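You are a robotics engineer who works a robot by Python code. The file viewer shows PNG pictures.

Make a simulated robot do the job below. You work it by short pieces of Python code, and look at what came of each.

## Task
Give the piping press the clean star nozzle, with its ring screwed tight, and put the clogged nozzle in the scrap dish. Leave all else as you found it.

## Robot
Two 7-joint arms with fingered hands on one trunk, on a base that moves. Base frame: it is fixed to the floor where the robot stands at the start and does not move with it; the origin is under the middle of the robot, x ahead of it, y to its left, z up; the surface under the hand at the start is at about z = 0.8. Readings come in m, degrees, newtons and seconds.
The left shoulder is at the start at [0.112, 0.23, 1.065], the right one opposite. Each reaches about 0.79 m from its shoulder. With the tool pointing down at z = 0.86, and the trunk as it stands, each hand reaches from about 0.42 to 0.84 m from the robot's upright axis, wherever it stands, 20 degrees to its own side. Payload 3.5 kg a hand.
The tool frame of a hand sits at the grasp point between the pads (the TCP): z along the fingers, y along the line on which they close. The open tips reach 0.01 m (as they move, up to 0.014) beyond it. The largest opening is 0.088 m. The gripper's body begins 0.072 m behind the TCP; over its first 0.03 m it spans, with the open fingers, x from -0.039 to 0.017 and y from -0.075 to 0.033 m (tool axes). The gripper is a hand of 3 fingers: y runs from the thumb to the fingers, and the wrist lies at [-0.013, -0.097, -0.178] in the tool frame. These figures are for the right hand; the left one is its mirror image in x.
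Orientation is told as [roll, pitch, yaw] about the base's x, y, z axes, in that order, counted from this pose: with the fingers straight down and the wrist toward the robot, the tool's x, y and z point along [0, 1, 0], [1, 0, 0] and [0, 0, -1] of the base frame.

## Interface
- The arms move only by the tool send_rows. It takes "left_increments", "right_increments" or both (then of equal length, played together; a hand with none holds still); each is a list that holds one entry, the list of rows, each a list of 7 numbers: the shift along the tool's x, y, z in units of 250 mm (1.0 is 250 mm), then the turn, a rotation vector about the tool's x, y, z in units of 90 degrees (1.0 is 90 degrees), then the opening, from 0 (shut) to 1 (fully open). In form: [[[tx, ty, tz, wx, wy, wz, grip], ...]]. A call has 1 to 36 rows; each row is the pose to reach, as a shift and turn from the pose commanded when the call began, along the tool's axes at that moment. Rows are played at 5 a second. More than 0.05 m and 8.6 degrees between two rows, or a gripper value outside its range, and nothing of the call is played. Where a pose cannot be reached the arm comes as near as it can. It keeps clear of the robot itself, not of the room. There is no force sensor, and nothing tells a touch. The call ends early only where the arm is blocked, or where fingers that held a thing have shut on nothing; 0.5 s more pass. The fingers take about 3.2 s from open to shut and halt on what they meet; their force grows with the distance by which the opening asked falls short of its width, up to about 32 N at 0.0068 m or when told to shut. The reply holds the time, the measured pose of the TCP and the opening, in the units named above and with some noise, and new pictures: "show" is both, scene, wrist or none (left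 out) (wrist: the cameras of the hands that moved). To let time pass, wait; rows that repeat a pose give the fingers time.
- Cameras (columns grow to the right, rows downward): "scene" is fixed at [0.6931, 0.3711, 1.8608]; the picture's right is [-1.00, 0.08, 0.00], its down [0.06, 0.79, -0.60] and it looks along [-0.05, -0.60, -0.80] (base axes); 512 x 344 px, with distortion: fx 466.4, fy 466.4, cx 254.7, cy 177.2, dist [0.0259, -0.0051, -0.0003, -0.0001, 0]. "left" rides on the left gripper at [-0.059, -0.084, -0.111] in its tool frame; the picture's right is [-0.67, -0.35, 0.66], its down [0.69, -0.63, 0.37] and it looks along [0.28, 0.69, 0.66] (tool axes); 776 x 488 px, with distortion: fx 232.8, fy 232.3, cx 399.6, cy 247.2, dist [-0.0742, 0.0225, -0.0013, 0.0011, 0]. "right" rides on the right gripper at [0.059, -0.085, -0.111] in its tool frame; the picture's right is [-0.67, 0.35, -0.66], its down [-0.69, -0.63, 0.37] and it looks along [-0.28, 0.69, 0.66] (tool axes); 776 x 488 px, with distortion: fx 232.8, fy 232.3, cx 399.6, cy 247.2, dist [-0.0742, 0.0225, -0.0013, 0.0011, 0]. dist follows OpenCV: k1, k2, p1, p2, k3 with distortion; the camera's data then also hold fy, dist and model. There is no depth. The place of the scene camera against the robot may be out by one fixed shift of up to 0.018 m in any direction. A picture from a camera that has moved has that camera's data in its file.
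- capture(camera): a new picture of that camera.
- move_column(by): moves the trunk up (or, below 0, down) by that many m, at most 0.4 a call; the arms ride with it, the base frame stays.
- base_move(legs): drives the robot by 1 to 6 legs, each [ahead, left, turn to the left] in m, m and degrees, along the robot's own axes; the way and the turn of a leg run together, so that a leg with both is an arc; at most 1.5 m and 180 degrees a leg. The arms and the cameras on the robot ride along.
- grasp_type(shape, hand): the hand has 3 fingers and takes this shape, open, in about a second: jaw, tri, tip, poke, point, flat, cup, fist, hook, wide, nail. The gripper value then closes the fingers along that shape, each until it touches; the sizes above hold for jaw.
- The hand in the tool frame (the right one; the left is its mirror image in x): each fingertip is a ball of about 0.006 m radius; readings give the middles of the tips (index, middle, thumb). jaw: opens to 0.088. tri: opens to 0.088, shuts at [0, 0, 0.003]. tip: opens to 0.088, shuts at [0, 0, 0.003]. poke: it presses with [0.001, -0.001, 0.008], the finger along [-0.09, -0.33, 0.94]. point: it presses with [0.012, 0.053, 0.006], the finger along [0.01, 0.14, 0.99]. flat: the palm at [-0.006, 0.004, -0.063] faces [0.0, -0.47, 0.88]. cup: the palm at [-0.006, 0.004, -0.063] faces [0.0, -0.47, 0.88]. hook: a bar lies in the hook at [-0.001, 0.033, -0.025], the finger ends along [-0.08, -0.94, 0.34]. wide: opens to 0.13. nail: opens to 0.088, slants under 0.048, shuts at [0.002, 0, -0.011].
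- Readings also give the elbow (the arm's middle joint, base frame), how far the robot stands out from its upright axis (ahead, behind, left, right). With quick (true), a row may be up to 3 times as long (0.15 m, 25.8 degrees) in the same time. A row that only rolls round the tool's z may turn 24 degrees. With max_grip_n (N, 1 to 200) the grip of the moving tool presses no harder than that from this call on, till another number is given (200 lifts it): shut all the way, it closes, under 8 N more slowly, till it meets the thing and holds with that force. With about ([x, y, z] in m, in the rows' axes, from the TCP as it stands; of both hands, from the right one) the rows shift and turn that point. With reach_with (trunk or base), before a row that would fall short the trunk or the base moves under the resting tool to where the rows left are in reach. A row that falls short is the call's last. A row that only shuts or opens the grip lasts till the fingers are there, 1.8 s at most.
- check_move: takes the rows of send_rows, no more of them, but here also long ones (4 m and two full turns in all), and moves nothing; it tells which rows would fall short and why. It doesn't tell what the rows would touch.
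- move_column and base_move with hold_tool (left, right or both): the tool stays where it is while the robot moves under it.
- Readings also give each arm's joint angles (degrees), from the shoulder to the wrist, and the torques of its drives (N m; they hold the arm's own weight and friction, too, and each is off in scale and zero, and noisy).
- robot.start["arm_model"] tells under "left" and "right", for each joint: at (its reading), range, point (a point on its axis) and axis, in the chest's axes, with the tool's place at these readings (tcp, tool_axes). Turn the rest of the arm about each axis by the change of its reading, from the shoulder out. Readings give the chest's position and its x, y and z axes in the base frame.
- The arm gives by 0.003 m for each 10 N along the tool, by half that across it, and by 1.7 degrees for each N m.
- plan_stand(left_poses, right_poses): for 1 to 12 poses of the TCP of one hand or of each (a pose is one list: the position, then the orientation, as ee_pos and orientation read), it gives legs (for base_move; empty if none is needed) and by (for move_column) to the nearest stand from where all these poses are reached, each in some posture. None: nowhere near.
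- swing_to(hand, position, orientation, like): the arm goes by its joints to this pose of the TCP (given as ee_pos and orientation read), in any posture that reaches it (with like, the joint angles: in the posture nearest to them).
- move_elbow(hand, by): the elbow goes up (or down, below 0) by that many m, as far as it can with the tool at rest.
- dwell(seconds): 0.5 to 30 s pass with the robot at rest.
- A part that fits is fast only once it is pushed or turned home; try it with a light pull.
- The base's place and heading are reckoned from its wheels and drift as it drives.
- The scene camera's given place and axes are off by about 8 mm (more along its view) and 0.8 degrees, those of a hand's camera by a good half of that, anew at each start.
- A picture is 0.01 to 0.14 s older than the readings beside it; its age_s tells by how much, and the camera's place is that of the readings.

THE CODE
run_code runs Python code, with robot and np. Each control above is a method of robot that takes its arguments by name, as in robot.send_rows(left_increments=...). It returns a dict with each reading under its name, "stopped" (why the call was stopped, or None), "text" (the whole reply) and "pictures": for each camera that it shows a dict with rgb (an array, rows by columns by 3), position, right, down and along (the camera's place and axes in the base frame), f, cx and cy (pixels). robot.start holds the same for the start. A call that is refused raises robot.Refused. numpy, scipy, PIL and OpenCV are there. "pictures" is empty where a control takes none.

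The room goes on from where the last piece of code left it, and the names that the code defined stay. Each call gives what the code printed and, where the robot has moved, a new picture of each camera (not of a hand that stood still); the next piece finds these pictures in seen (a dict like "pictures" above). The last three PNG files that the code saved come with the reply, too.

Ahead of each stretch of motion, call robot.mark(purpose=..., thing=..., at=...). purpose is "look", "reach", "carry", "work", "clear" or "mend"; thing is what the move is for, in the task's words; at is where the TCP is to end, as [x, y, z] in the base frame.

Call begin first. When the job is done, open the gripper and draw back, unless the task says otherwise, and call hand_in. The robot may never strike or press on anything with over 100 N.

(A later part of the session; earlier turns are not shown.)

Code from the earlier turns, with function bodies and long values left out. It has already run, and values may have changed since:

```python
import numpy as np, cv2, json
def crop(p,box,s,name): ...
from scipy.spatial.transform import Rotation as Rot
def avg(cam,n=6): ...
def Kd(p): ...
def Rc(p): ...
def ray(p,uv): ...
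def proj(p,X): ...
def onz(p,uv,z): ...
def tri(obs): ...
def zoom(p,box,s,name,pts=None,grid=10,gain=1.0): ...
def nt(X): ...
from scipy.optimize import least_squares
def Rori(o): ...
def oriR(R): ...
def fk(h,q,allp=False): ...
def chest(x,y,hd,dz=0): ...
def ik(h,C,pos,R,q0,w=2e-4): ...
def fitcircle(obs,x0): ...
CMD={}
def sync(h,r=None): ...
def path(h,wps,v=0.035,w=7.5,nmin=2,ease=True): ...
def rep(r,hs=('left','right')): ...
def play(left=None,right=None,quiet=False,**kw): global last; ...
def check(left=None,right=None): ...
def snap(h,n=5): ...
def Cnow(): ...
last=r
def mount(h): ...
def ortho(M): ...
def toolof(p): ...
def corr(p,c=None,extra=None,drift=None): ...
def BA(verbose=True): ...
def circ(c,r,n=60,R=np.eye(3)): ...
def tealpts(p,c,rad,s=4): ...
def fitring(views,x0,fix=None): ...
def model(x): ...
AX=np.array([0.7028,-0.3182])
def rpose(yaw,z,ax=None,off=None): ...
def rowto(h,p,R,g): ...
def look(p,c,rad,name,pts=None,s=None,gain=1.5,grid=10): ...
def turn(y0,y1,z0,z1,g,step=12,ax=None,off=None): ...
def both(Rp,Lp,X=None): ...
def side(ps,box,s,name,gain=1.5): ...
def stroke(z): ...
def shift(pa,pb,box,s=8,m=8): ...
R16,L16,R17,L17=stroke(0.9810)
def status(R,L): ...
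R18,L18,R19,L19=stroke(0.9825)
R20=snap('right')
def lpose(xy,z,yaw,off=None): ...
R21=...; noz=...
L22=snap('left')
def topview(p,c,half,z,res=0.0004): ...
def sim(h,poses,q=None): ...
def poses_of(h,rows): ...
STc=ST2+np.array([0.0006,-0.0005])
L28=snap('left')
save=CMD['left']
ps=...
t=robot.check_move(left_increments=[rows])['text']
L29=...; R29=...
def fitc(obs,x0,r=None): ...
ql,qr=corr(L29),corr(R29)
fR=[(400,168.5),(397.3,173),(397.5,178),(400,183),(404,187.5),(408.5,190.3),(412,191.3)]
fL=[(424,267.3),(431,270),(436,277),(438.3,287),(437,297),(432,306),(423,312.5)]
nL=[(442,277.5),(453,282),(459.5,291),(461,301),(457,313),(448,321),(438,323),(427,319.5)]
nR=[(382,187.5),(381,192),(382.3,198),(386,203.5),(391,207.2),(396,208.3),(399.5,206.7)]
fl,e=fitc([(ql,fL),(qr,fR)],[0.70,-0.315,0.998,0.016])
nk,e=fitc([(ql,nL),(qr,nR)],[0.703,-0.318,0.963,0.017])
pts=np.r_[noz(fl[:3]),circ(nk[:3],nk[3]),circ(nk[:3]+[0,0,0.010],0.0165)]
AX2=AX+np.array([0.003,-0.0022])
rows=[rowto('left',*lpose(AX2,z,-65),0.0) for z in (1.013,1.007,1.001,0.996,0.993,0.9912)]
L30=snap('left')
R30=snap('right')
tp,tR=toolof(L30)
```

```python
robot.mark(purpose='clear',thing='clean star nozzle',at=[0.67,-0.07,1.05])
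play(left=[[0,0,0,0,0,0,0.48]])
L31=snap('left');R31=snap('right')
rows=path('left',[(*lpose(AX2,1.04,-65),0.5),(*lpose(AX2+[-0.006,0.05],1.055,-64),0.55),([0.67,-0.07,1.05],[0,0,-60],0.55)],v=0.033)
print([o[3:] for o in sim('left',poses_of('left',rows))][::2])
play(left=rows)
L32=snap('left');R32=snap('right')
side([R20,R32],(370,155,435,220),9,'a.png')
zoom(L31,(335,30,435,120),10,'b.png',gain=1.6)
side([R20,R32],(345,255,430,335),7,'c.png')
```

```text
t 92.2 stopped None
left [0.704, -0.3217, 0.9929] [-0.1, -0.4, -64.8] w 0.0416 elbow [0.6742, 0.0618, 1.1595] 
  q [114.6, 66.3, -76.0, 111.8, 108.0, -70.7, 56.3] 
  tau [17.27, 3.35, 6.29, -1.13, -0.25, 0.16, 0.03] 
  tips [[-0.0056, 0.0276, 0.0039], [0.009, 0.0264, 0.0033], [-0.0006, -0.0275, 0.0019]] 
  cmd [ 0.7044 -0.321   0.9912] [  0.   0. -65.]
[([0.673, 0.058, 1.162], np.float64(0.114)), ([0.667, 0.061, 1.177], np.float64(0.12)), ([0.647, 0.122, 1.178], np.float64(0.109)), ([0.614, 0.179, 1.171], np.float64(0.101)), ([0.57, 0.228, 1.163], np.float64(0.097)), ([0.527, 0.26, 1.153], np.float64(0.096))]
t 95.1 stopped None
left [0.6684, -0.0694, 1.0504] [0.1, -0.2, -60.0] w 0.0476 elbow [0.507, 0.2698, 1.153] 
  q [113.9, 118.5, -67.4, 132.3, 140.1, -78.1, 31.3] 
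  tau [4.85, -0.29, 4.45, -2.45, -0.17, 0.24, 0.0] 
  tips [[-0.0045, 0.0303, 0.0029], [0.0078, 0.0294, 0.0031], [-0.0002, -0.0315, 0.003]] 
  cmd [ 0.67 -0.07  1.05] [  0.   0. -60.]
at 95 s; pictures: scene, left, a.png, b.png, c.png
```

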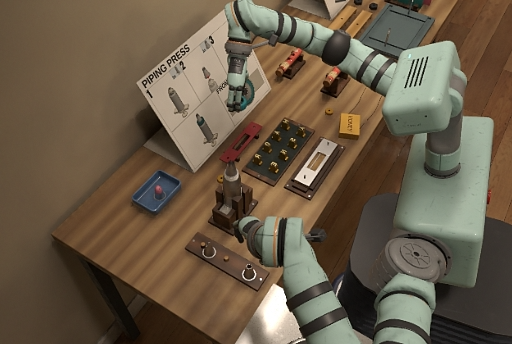

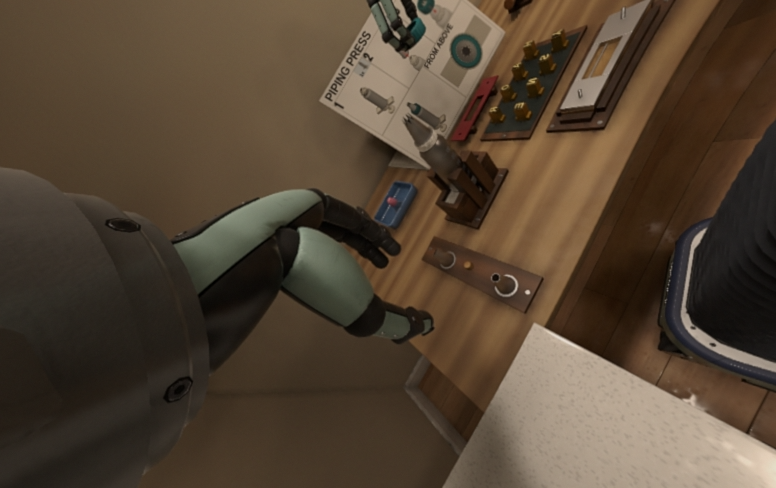

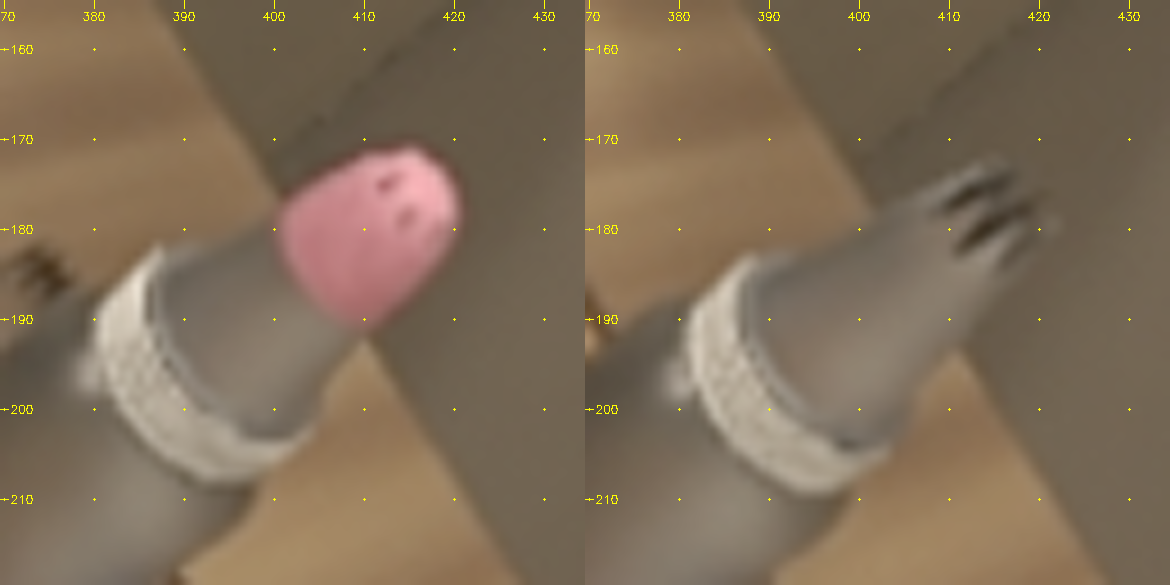

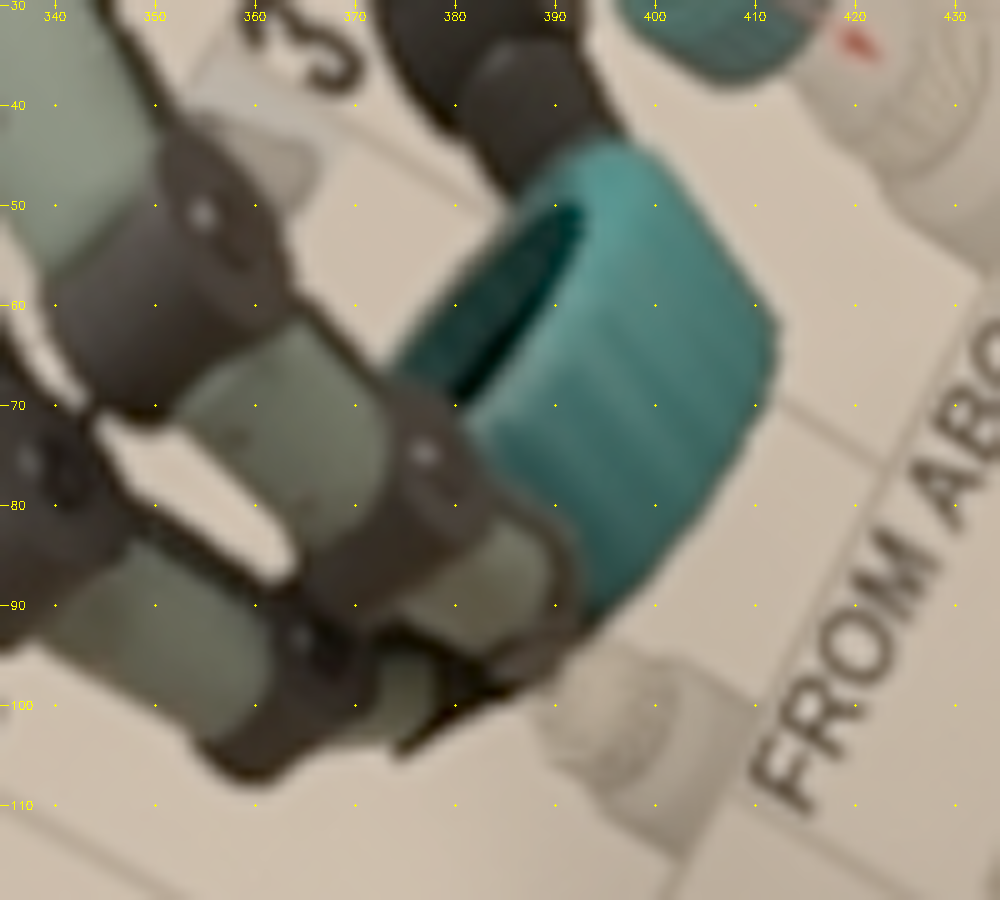

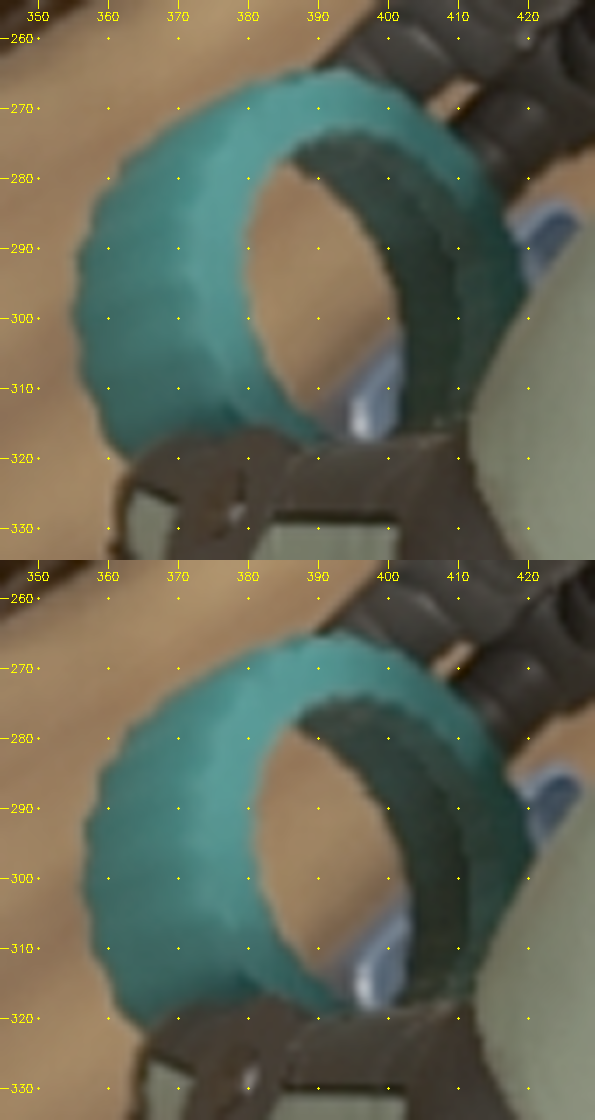

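```python
qr,ql=corr(R20),corr(L31)
tp,tR=toolof(R20)
inR=[(386,277),(382,281.5),(379.7,290),(380,298),(382.5,307),(387,314.5),(391,317.5),(390,274.3),(395,273.3),(401,275.5),(406,281)]
inL=[(392,50),(388,52.3),(381,60),(376,66.3),(380.5,70),(386,63.5),(391,56),(392.8,52)]
boL=[(412.3,62),(411.5,69),(406,79),(400,86),(393,92)]
boR=[(362,277.5),(357.5,285),(355,297),(356,308),(360,318)]
def ringm(x):
    R=tR@Rot.from_rotvec([x[3],x[4],0]).as_matrix();c=tp+tR@x[:3]
    return circ(c-R[:,2]*x[6]/2,x[5],240,R),circ(c+R[:,2]*x[6]/2,x[7],240,R)
def dist(c,uvs):
    out=[]
    for u in uvs:
        a=c;b=np.roll(c,-1,0);t=np.clip(((u-a)*(b-a)).sum(1)/((b-a)**2).sum(1),0,1);d=np.linalg.norm(a+t[:,None]*(b-a)-u,axis=1).min()
        out.append(d*np.sign(cv2.pointPolygonTest(c.astype(np.float32),(float(u[0]),float(u[1])),False)+.1))
    return out
def f(x):
    a,b=ringm(x)
    return np.r_[dist(proj(qr,a),inR),dist(proj(qr,b),boR),dist(proj(ql,a)+x[8:10],inL),dist(proj(ql,b)+x[8:10],boL),x[8:10]/3,(x[7]-0.0205)/0.002]
s=least_squares(f,[-0.0012,0,0.003,0,0,0.0147,0.018,0.0205,0,0],x_scale=[.001]*3+[.02]*2+[.001]*3+[1,1])
print(s.x[:3].round(4),np.degrees(s.x[3:5]).round(1),s.x[5:].round(4),s.fun.round(1))
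a,b=ringm(s.x)
zoom(R20,(345,255,430,335),9,'a.png',pts=proj(qr,np.r_[a[::4],b[::4]]),gain=1.5);zoom(L31,(355,30,435,110),9,'b.png',pts=proj(ql,np.r_[a[::4],b[::4]])+s.x[8:10],gain=1.6)
```

```text
[-0.0017  0.0019  0.0058] [-3.2  2.9] [ 0.0145  0.0174  0.0208 -0.7815  0.2855] [ 0.1 -0.1  0.3  0.6  0.3 -0.3 -0.3 -0.3 -0.6 -0.2  0.9 -0.1  0.1  0.1
 -0.1 -0.3  0.2 -0.2  0.   0.   0.2 -0.1 -0.2 -0.1  0.2 -0.1 -0.5 -0.1
  1.  -0.3  0.1  0.1]
at 95 s; pictures: a.png, b.png
```

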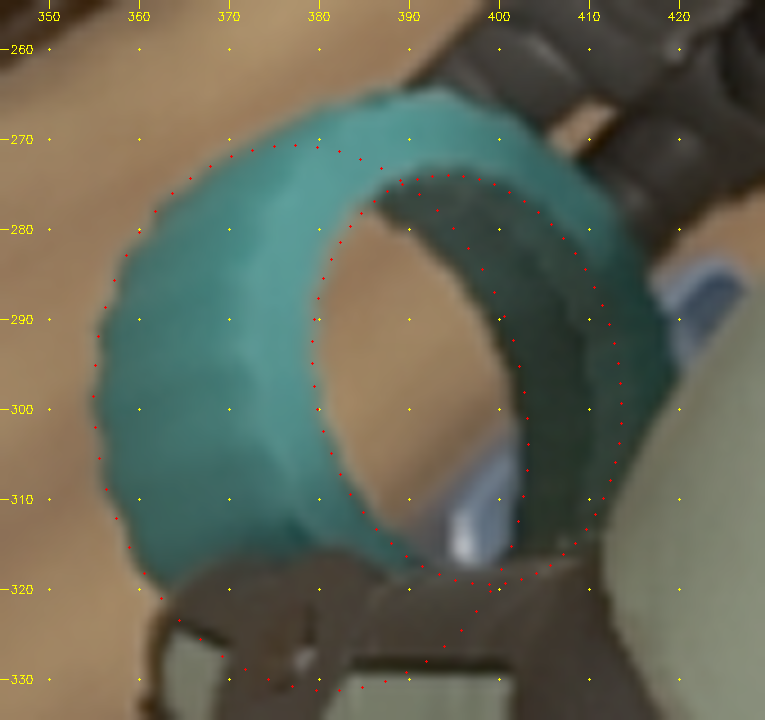

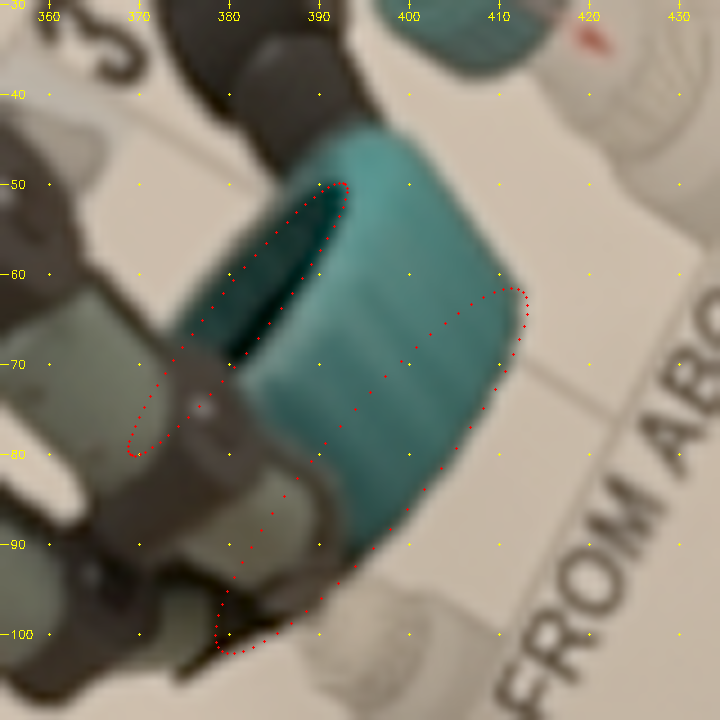

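```python
robot.mark(purpose='carry',thing='ring of the piping press',at=rpose(108,0.983)[0].round(4).tolist())
pa=CMD['right'][0].copy();pb=rpose(108,1.038)[0];rows=[]
for s in (0.09,0.24,0.42,0.60,0.76,0.89,0.97,1.0):
    rows.append(rowto('right',pa+(pb-pa)*s+[0,0,0.008*np.sin(np.pi*s)**0.5 if s<1 else 0],Rori([0,0,72+36*s]),0.3))
rows+=[rowto('right',*rpose(108,z),0.3) for z in (1.03,1.02,1.01,1.002,0.997)]
play(right=rows)
R33=snap('right');L33=snap('left')
print(toolof(R33)[0],toolof(R19)[0])
side([R19,R33],(315,255,445,345),7,'a.png');look(L33,[*AX,0.985],35,'b.png',np.r_[circ([*AX,0.963],0.017),circ([*AX,0.997-0.0125],0.0205)])
```

```text
t 98.1 stopped None
right [0.7024, -0.3183, 0.996] [-0.2, 0.1, 108.0] w 0.0322 elbow [0.487, -0.5019, 1.0771] 
  q [107.3, 17.9, -44.9, 50.1, 155.4, -128.9, -24.0] 
  tau [16.83, 3.82, 4.13, 1.62, 0.31, 0.32, 0.02] 
  tips [[0.0049, 0.0241, 0.0032], [-0.0102, 0.0247, 0.0034], [-0.0002, -0.0229, 0.0016]] 
  cmd [ 0.7017 -0.3186  0.997 ] [  0.   0. 108.]
[ 0.70038029 -0.31728965  0.99734147] [ 0.69982963 -0.31696796  0.9881828 ]
at 98 s; pictures: scene, right, a.png, b.png
```

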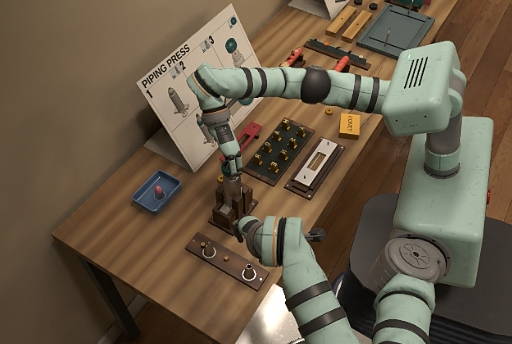

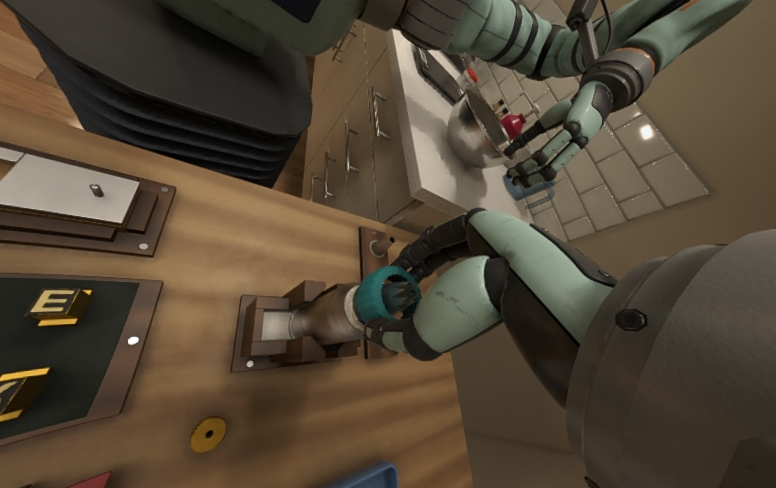

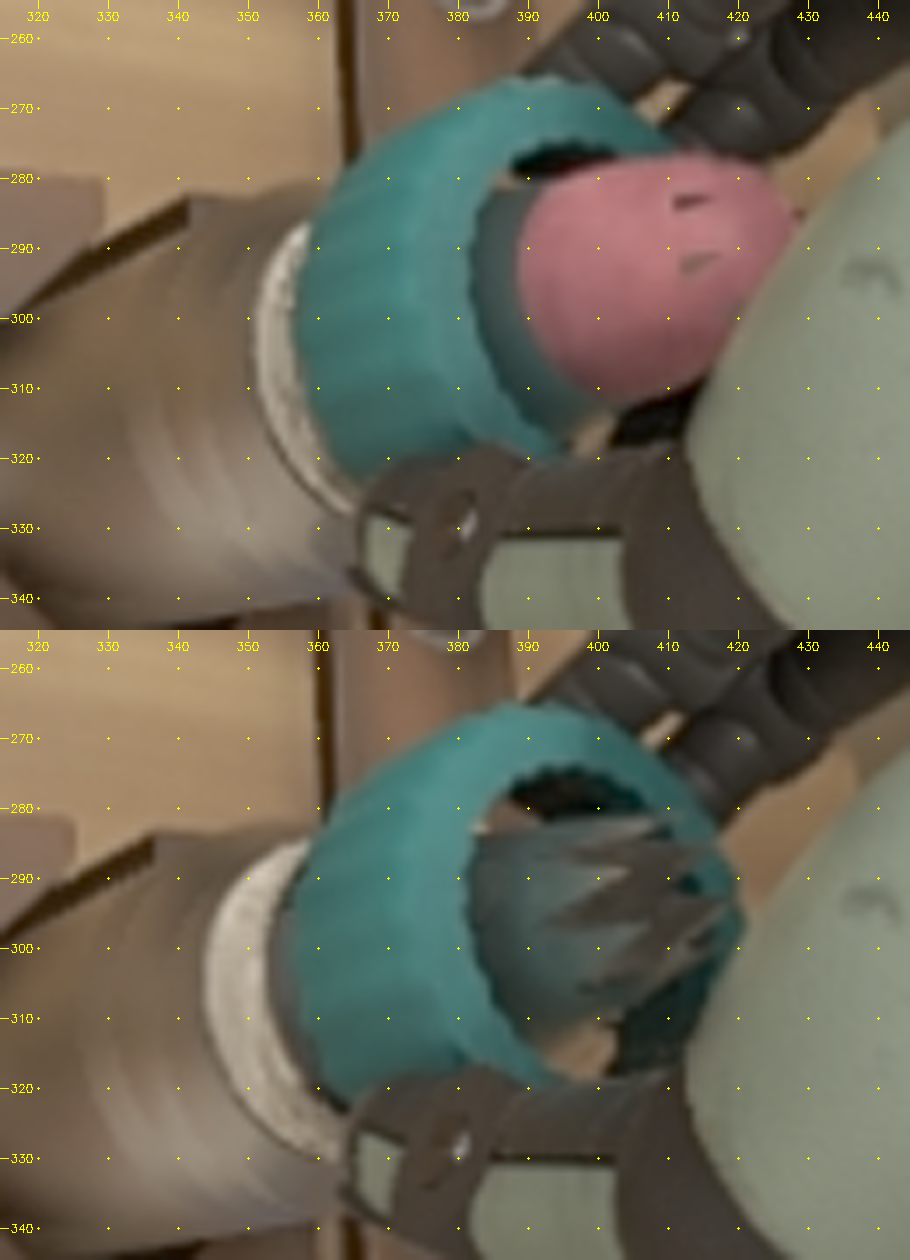

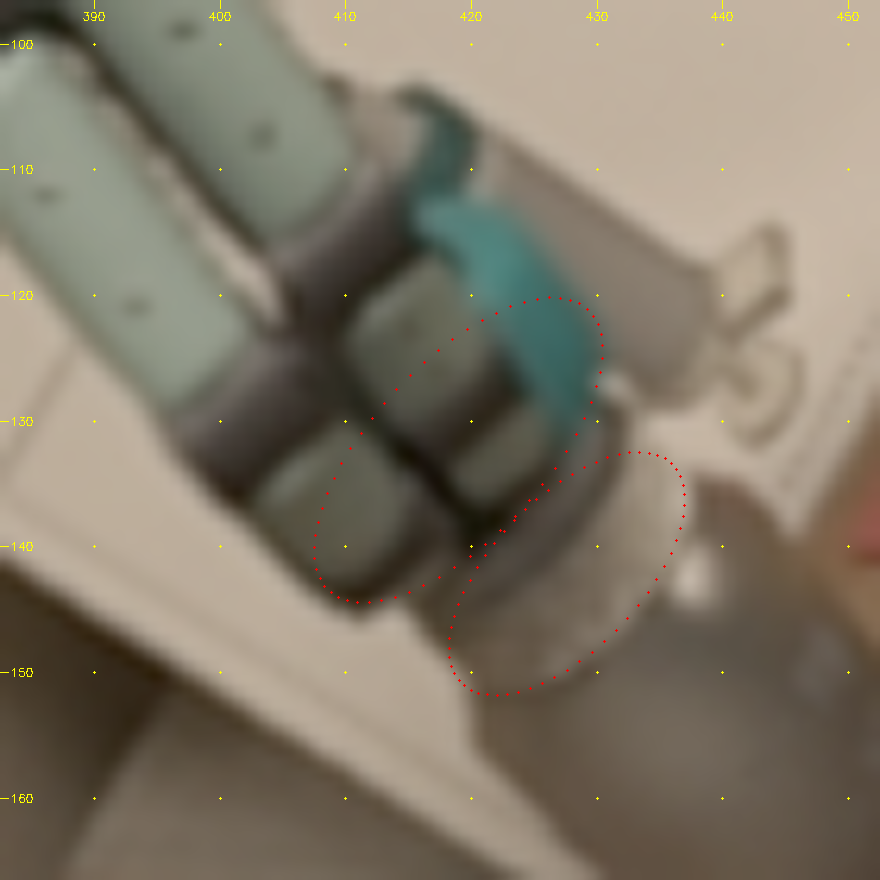

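```python
play(right=[rowto('right',*rpose(108,z),0.3) for z in (0.992,0.988,0.985,0.9825)])
R34=snap('right');L34=snap('left')
print(toolof(R34)[0])
side([R17,R34],(315,255,445,345),7,'a.png');look(L34,[*AX,0.985],35,'b.png',np.r_[circ([*AX,0.963],0.017),circ([*AX,0.9835-0.0125],0.0205)])
```

```text
t 99.1 stopped None
right [0.7019, -0.3187, 0.9847] [-0.3, 0.0, 108.0] w 0.0322 elbow [0.4864, -0.5015, 1.0679] 
  q [105.5, 17.7, -44.7, 51.3, 153.5, -127.7, -24.9] 
  tau [14.76, 2.7, 3.29, 1.07, -0.12, 0.25, -0.06] 
  tips [[0.0049, 0.0241, 0.0032], [-0.0102, 0.0247, 0.0034], [-0.0016, -0.0226, 0.0017]] 
  cmd [ 0.7017 -0.3186  0.9825] [  0.   0. 108.]
[ 0.70130122 -0.31864875  0.984922  ]
at 99 s; pictures: scene, right, a.png, b.png
```

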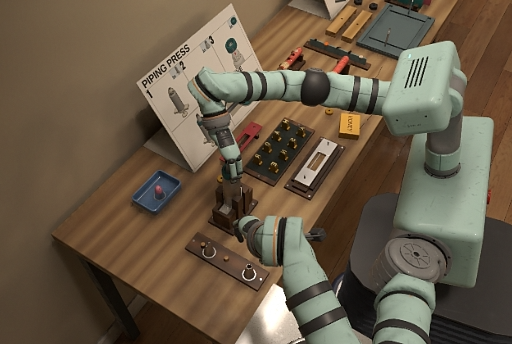

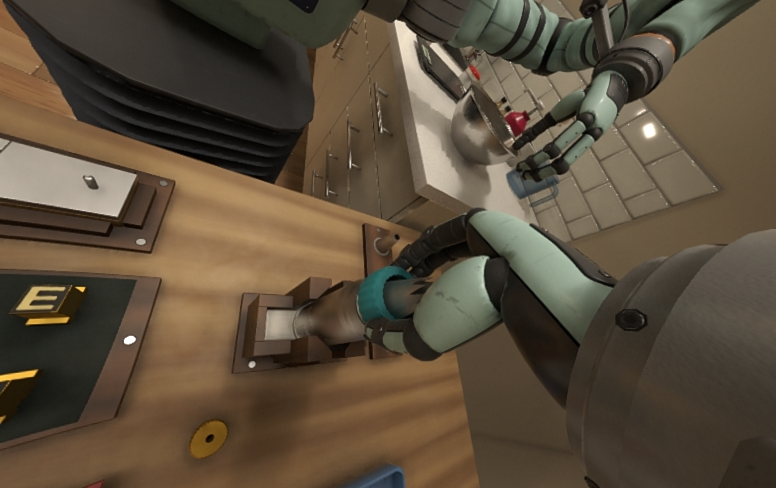

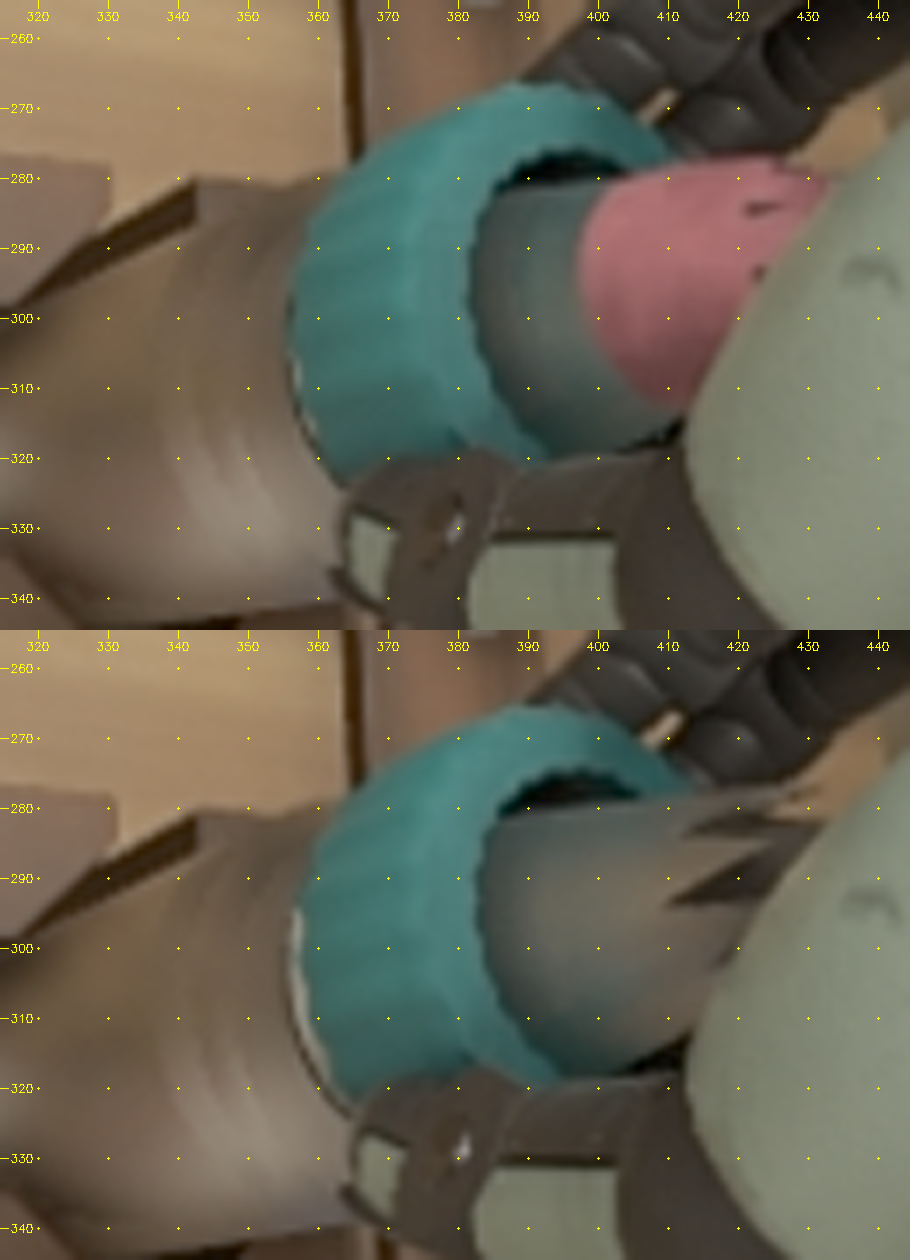

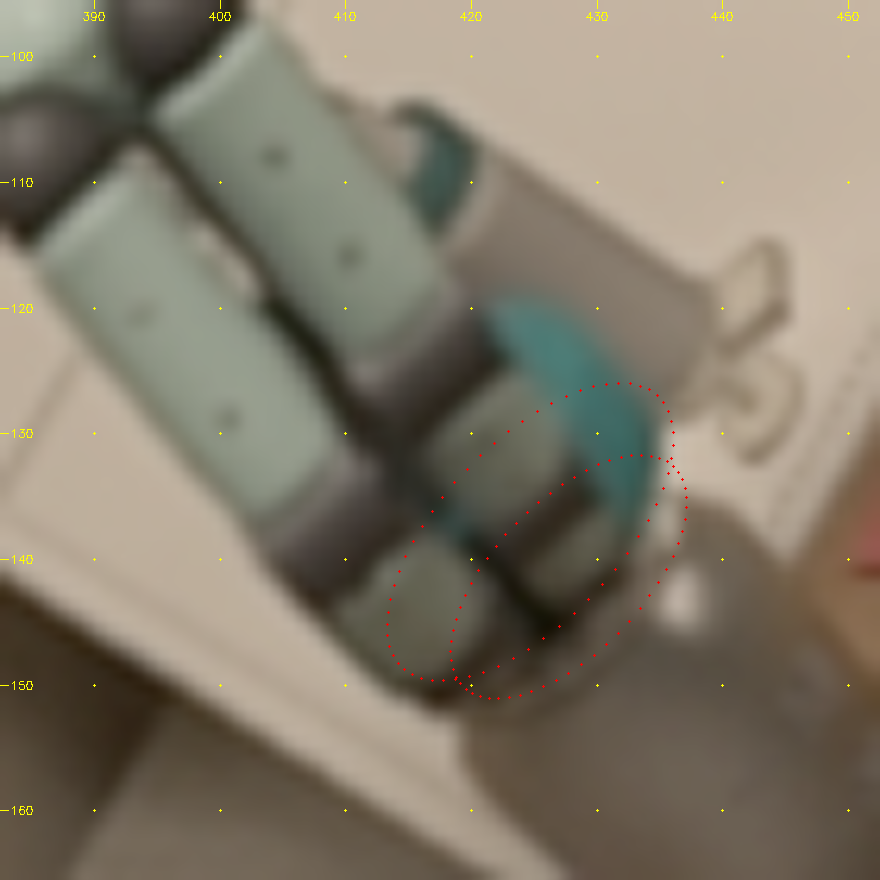

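```python
robot.mark(purpose='work',thing='ring of the piping press',at=rpose(-72,0.9812)[0].round(4).tolist())
play(right=turn(108,-72,0.9825,0.9812,0.3,step=13))
R35=snap('right');L35=snap('left')
print(toolof(R35)[0])
side([R16,R18,R35],(315,255,445,345),5,'a.png');look(L35,[*AX,0.985],35,'b.png',np.r_[circ([*AX,0.963],0.017),circ([*AX,0.963+0.0075],0.0205)])
```

```text
t 102.4 stopped None
right [0.7051, -0.3169, 0.9838] [0.2, 0.1, -72.1] w 0.032 elbow [0.4609, -0.4342, 1.2063] 
  q [138.5, 17.1, -97.5, 72.5, 138.9, -121.3, 165.8] 
  tau [12.77, 5.59, 3.21, -2.85, 0.07, -0.25, -0.05] 
  tips [[0.0049, 0.0241, 0.0032], [-0.0102, 0.0247, 0.0034], [0.0014, -0.024, 0.0016]] 
  cmd [ 0.7039 -0.3178  0.9812] [  0.   0. -72.]
[ 0.70191445 -0.3171498   0.98217149]
at 102 s; pictures: scene, right, a.png, b.png
```

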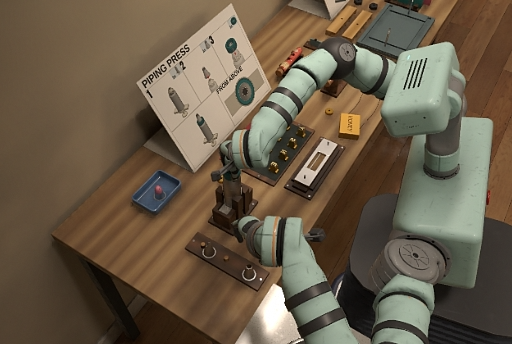

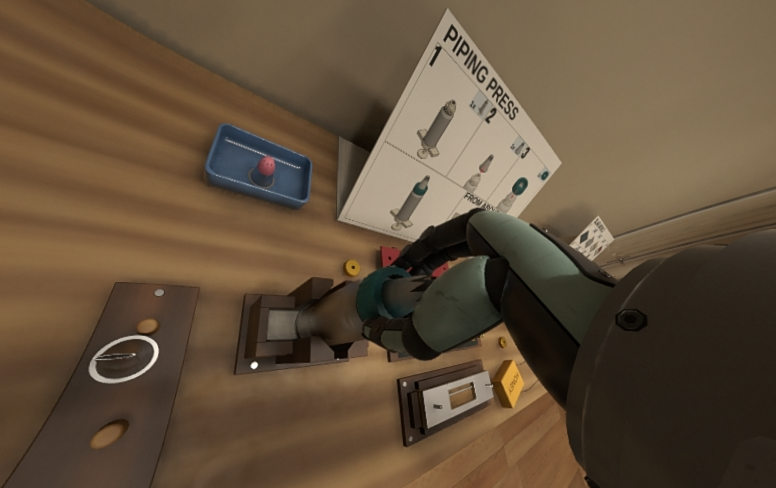

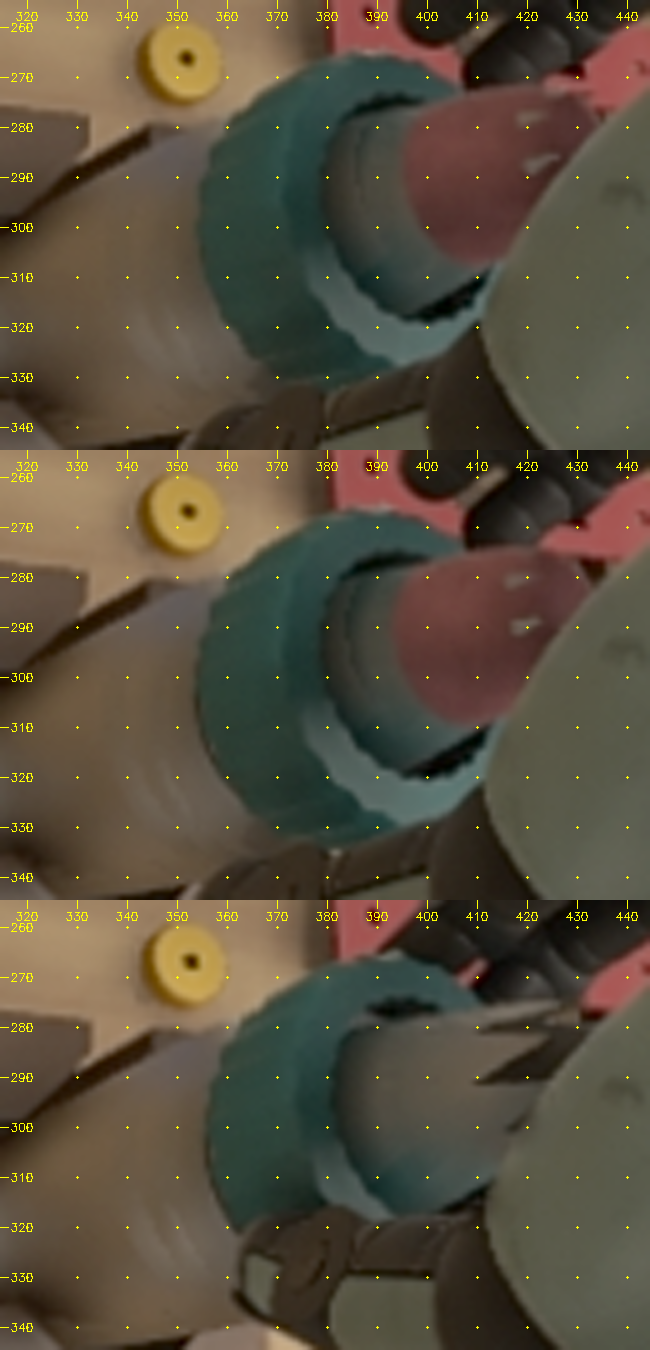

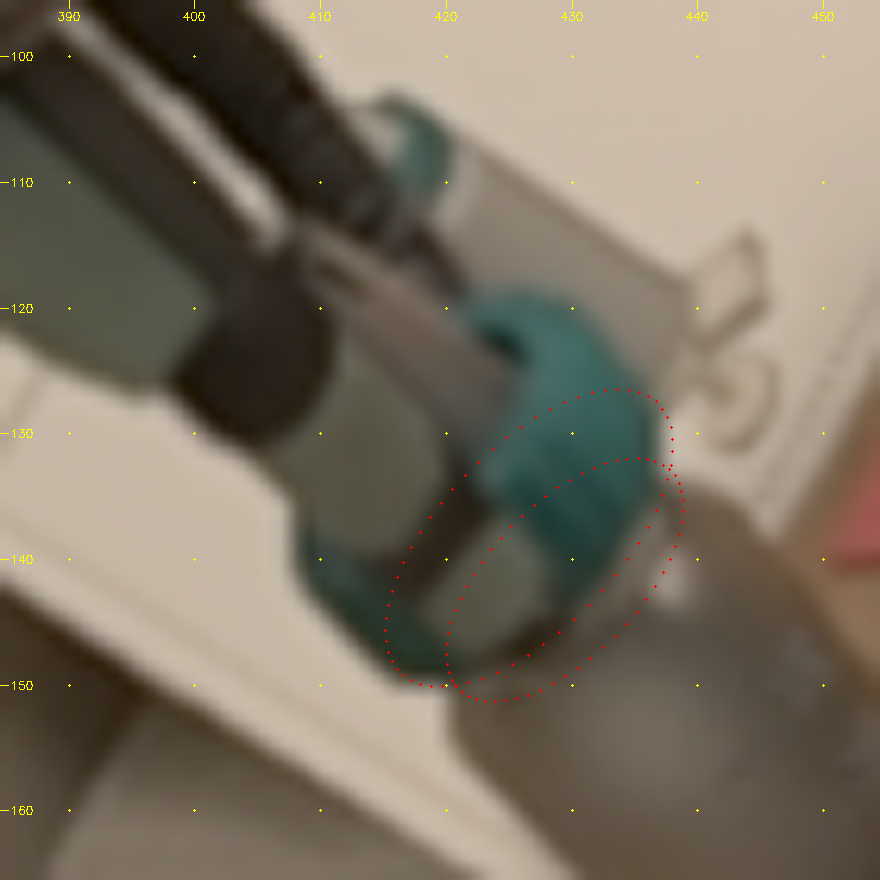

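```python
def tighten(z,yend=-72,ystart=-72,step=15):
    robot.mark(purpose='work',thing='ring of the piping press',at=rpose(yend,z-0.002)[0].round(4).tolist())
    play(right=[[0,0,0,0,0,0,0.66]],quiet=True)
    r=play(right=turn(ystart,108,CMD['right'][0][2],z,0.66,step=18),quiet=True);assert not r['stopped']
    Ra=snap('right');La=snap('left')
    play(right=[[0,0,0,0,0,0,0.3]])
    assert abs(last['right_width']-0.034)<0.004
    play(right=turn(108,yend,z,z-0.002*(108-yend)/180,0.3,step=step))
    return Ra,La,snap('right'),snap('left')
R36,L36,R37,L37=tighten(0.982)
print(toolof(R36)[0],toolof(R37)[0])
side([R36,R16,R37],(315,255,445,345),5,'a.png');side([L35,L36,L37],(395,100,455,170),7,'b.png')
```

```text
t 107.7 stopped None
right [0.7008, -0.3171, 0.9819] [0.1, -0.1, 107.8] w 0.0324 elbow [0.4889, -0.5065, 1.0669] 
  q [106.6, 18.7, -47.0, 51.8, 155.0, -126.1, -25.4] 
  tau [17.39, 3.7, 4.41, 1.46, 0.46, 0.39, 0.01] 
  tips [[0.0052, 0.024, 0.0031], [-0.0103, 0.0237, 0.0035], [0.0, -0.0243, 0.0024]] 
  cmd [ 0.7017 -0.3186  0.982 ] [  0.   0. 108.]
t 110.7 stopped None
right [0.7043, -0.3186, 0.9799] [-0.2, 0.3, -72.0] w 0.0317 elbow [0.4594, -0.4307, 1.209] 
  q [139.3, 16.8, -98.7, 72.3, 139.4, -120.1, 164.8] 
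  tau [13.98, 6.73, 3.82, -3.01, -0.47, -0.36, 0.03] 
  tips [[0.0052, 0.024, 0.0031], [-0.0103, 0.0237, 0.0035], [0.0013, -0.0246, 0.0018]] 
  cmd [ 0.7039 -0.3178  0.98  ] [  0.   0. -72.]
[ 0.70064575 -0.31704563  0.98254992] [ 0.70330195 -0.31664161  0.98075258]
at 111 s; pictures: scene, a.png, b.png
```

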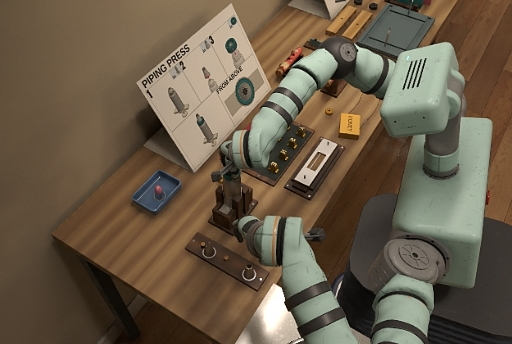

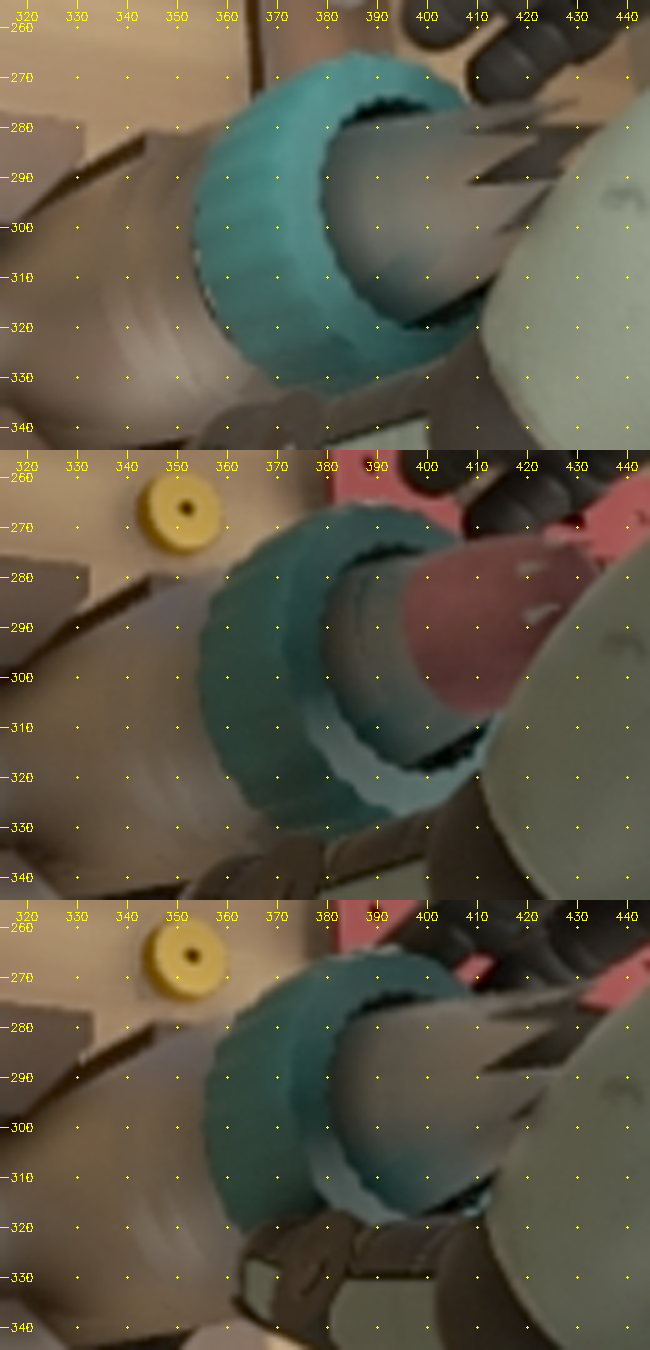

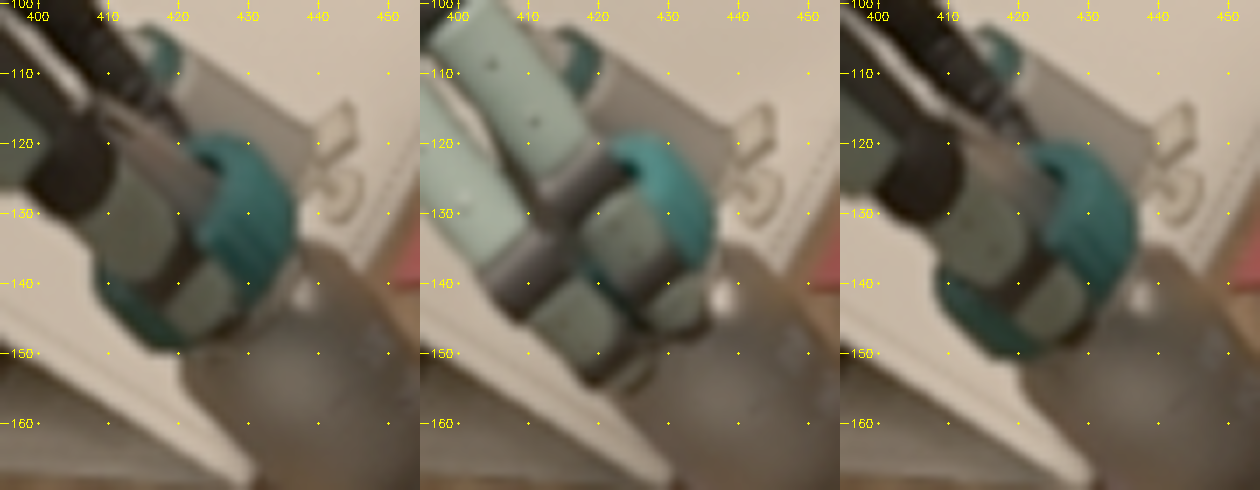

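```python
H=[]
for z in (0.9805,0.979,0.9775):
    o=tighten(z);H.append(o)
    print('--',toolof(o[2])[0].round(4),oriR(toolof(o[2])[1]).round(2))
    if last['stopped'] or abs(last['right_joint torques'][6])>0.15 or abs(last['right_orientation'][2]+72)>0.7: break
side([R37]+[o[2] for o in H],(315,255,445,345),4,'a.png');side([L37]+[o[3] for o in H],(400,105,455,165),6,'b.png')
```

```text
t 115.9 stopped None
right [0.7012, -0.3184, 0.9803] [-0.1, 0.0, 108.0] w 0.0311 elbow [0.4858, -0.5041, 1.0699] 
  q [105.8, 18.4, -46.5, 51.8, 154.2, -126.1, -26.0] 
  tau [17.33, 3.65, 4.08, 1.16, 0.32, 0.37, 0.0] 
  tips [[0.005, 0.0222, 0.0027], [-0.0084, 0.0229, 0.0029], [-0.001, -0.0252, 0.0031]] 
  cmd [ 0.7017 -0.3186  0.9805] [  0.   0. 108.]
t 118.8 stopped None
right [0.7045, -0.3168, 0.9793] [0.3, -0.2, -72.0] w 0.0303 elbow [0.46, -0.428, 1.2103] 
  q [139.2, 16.7, -99.3, 72.6, 138.8, -119.0, 164.7] 
  tau [14.13, 6.32, 4.39, -3.29, -0.36, -0.29, 0.0] 
  tips [[0.0035, 0.0217, 0.0036], [-0.0084, 0.0229, 0.0029], [0.0014, -0.0242, 0.0013]] 
  cmd [ 0.7039 -0.3178  0.9785] [  0.   0. -72.]
-- [ 0.7051 -0.317   0.979 ] [  0.21  -0.09 -71.93]
t 123.6 stopped None
right [0.7021, -0.3183, 0.9783] [-0.1, -0.1, 108.0] w 0.0346 elbow [0.4859, -0.5015, 1.0721] 
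  q [105.8, 18.5, -47.2, 51.5, 154.4, -125.5, -26.9] 
  tau [17.25, 4.02, 4.41, 1.07, 0.36, 0.32, 0.02] 
  tips [[0.0062, 0.0224, 0.0027], [-0.01, 0.023, 0.0022], [0.0001, -0.0251, 0.0027]] 
  cmd [ 0.7017 -0.3186  0.979 ] [  0.   0. 108.]
t 126.5 stopped None
right [0.705, -0.3168, 0.9763] [-0.1, 0.1, -72.2] w 0.0319 elbow [0.4601, -0.4301, 1.2105] 
  q [139.2, 16.5, -99.7, 72.3, 139.1, -118.8, 164.4] 
  tau [14.43, 6.88, 4.36, -3.44, -0.4, -0.15, -0.02] 
  tips [[0.0054, 0.0219, 0.0035], [-0.01, 0.023, 0.0022], [0.0002, -0.0254, 0.0021]] 
  cmd [ 0.7039 -0.3178  0.977 ] [  0.   0. -72.]
-- [ 0.7031 -0.3174  0.978 ] [-1.000e-01  7.000e-02 -7.217e+01]
t 131.7 stopped None
right [0.703, -0.3186, 0.9771] [0.3, -0.1, 107.8] w 0.0315 elbow [0.4832, -0.5073, 1.0731] 
  q [106.2, 18.9, -48.6, 51.5, 155.0, -124.6, -27.3] 
  tau [17.58, 3.76, 4.35, 1.55, 0.32, 0.43, 0.04] 
  tips [[0.005, 0.0232, 0.0032], [-0.0095, 0.0231, 0.0032], [-0.0003, -0.025, 0.0031]] 
  cmd [ 0.7017 -0.3186  0.9775] [  0.   0. 108.]
t 134.5 stopped None
right [0.7046, -0.3185, 0.9754] [0.1, 0.1, -72.1] w 0.0312 elbow [0.4625, -0.4319, 1.2115] 
  q [138.8, 16.7, -99.1, 72.8, 138.5, -119.2, 165.0] 
  tau [13.92, 7.15, 3.9, -3.08, -0.43, -0.42, -0.01] 
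  tips [[0.0046, 0.0226, 0.0035], [-0.0099, 0.0231, 0.0029], [-0.0006, -0.0251, 0.0018]] 
  cmd [ 0.7039 -0.3178  0.9755] [  0.   0. -72.]
-- [ 0.7041 -0.3182  0.9758] [ 7.000e-02  2.000e-02 -7.217e+01]
at 134 s; pictures: scene, right, a.png, b.png
```

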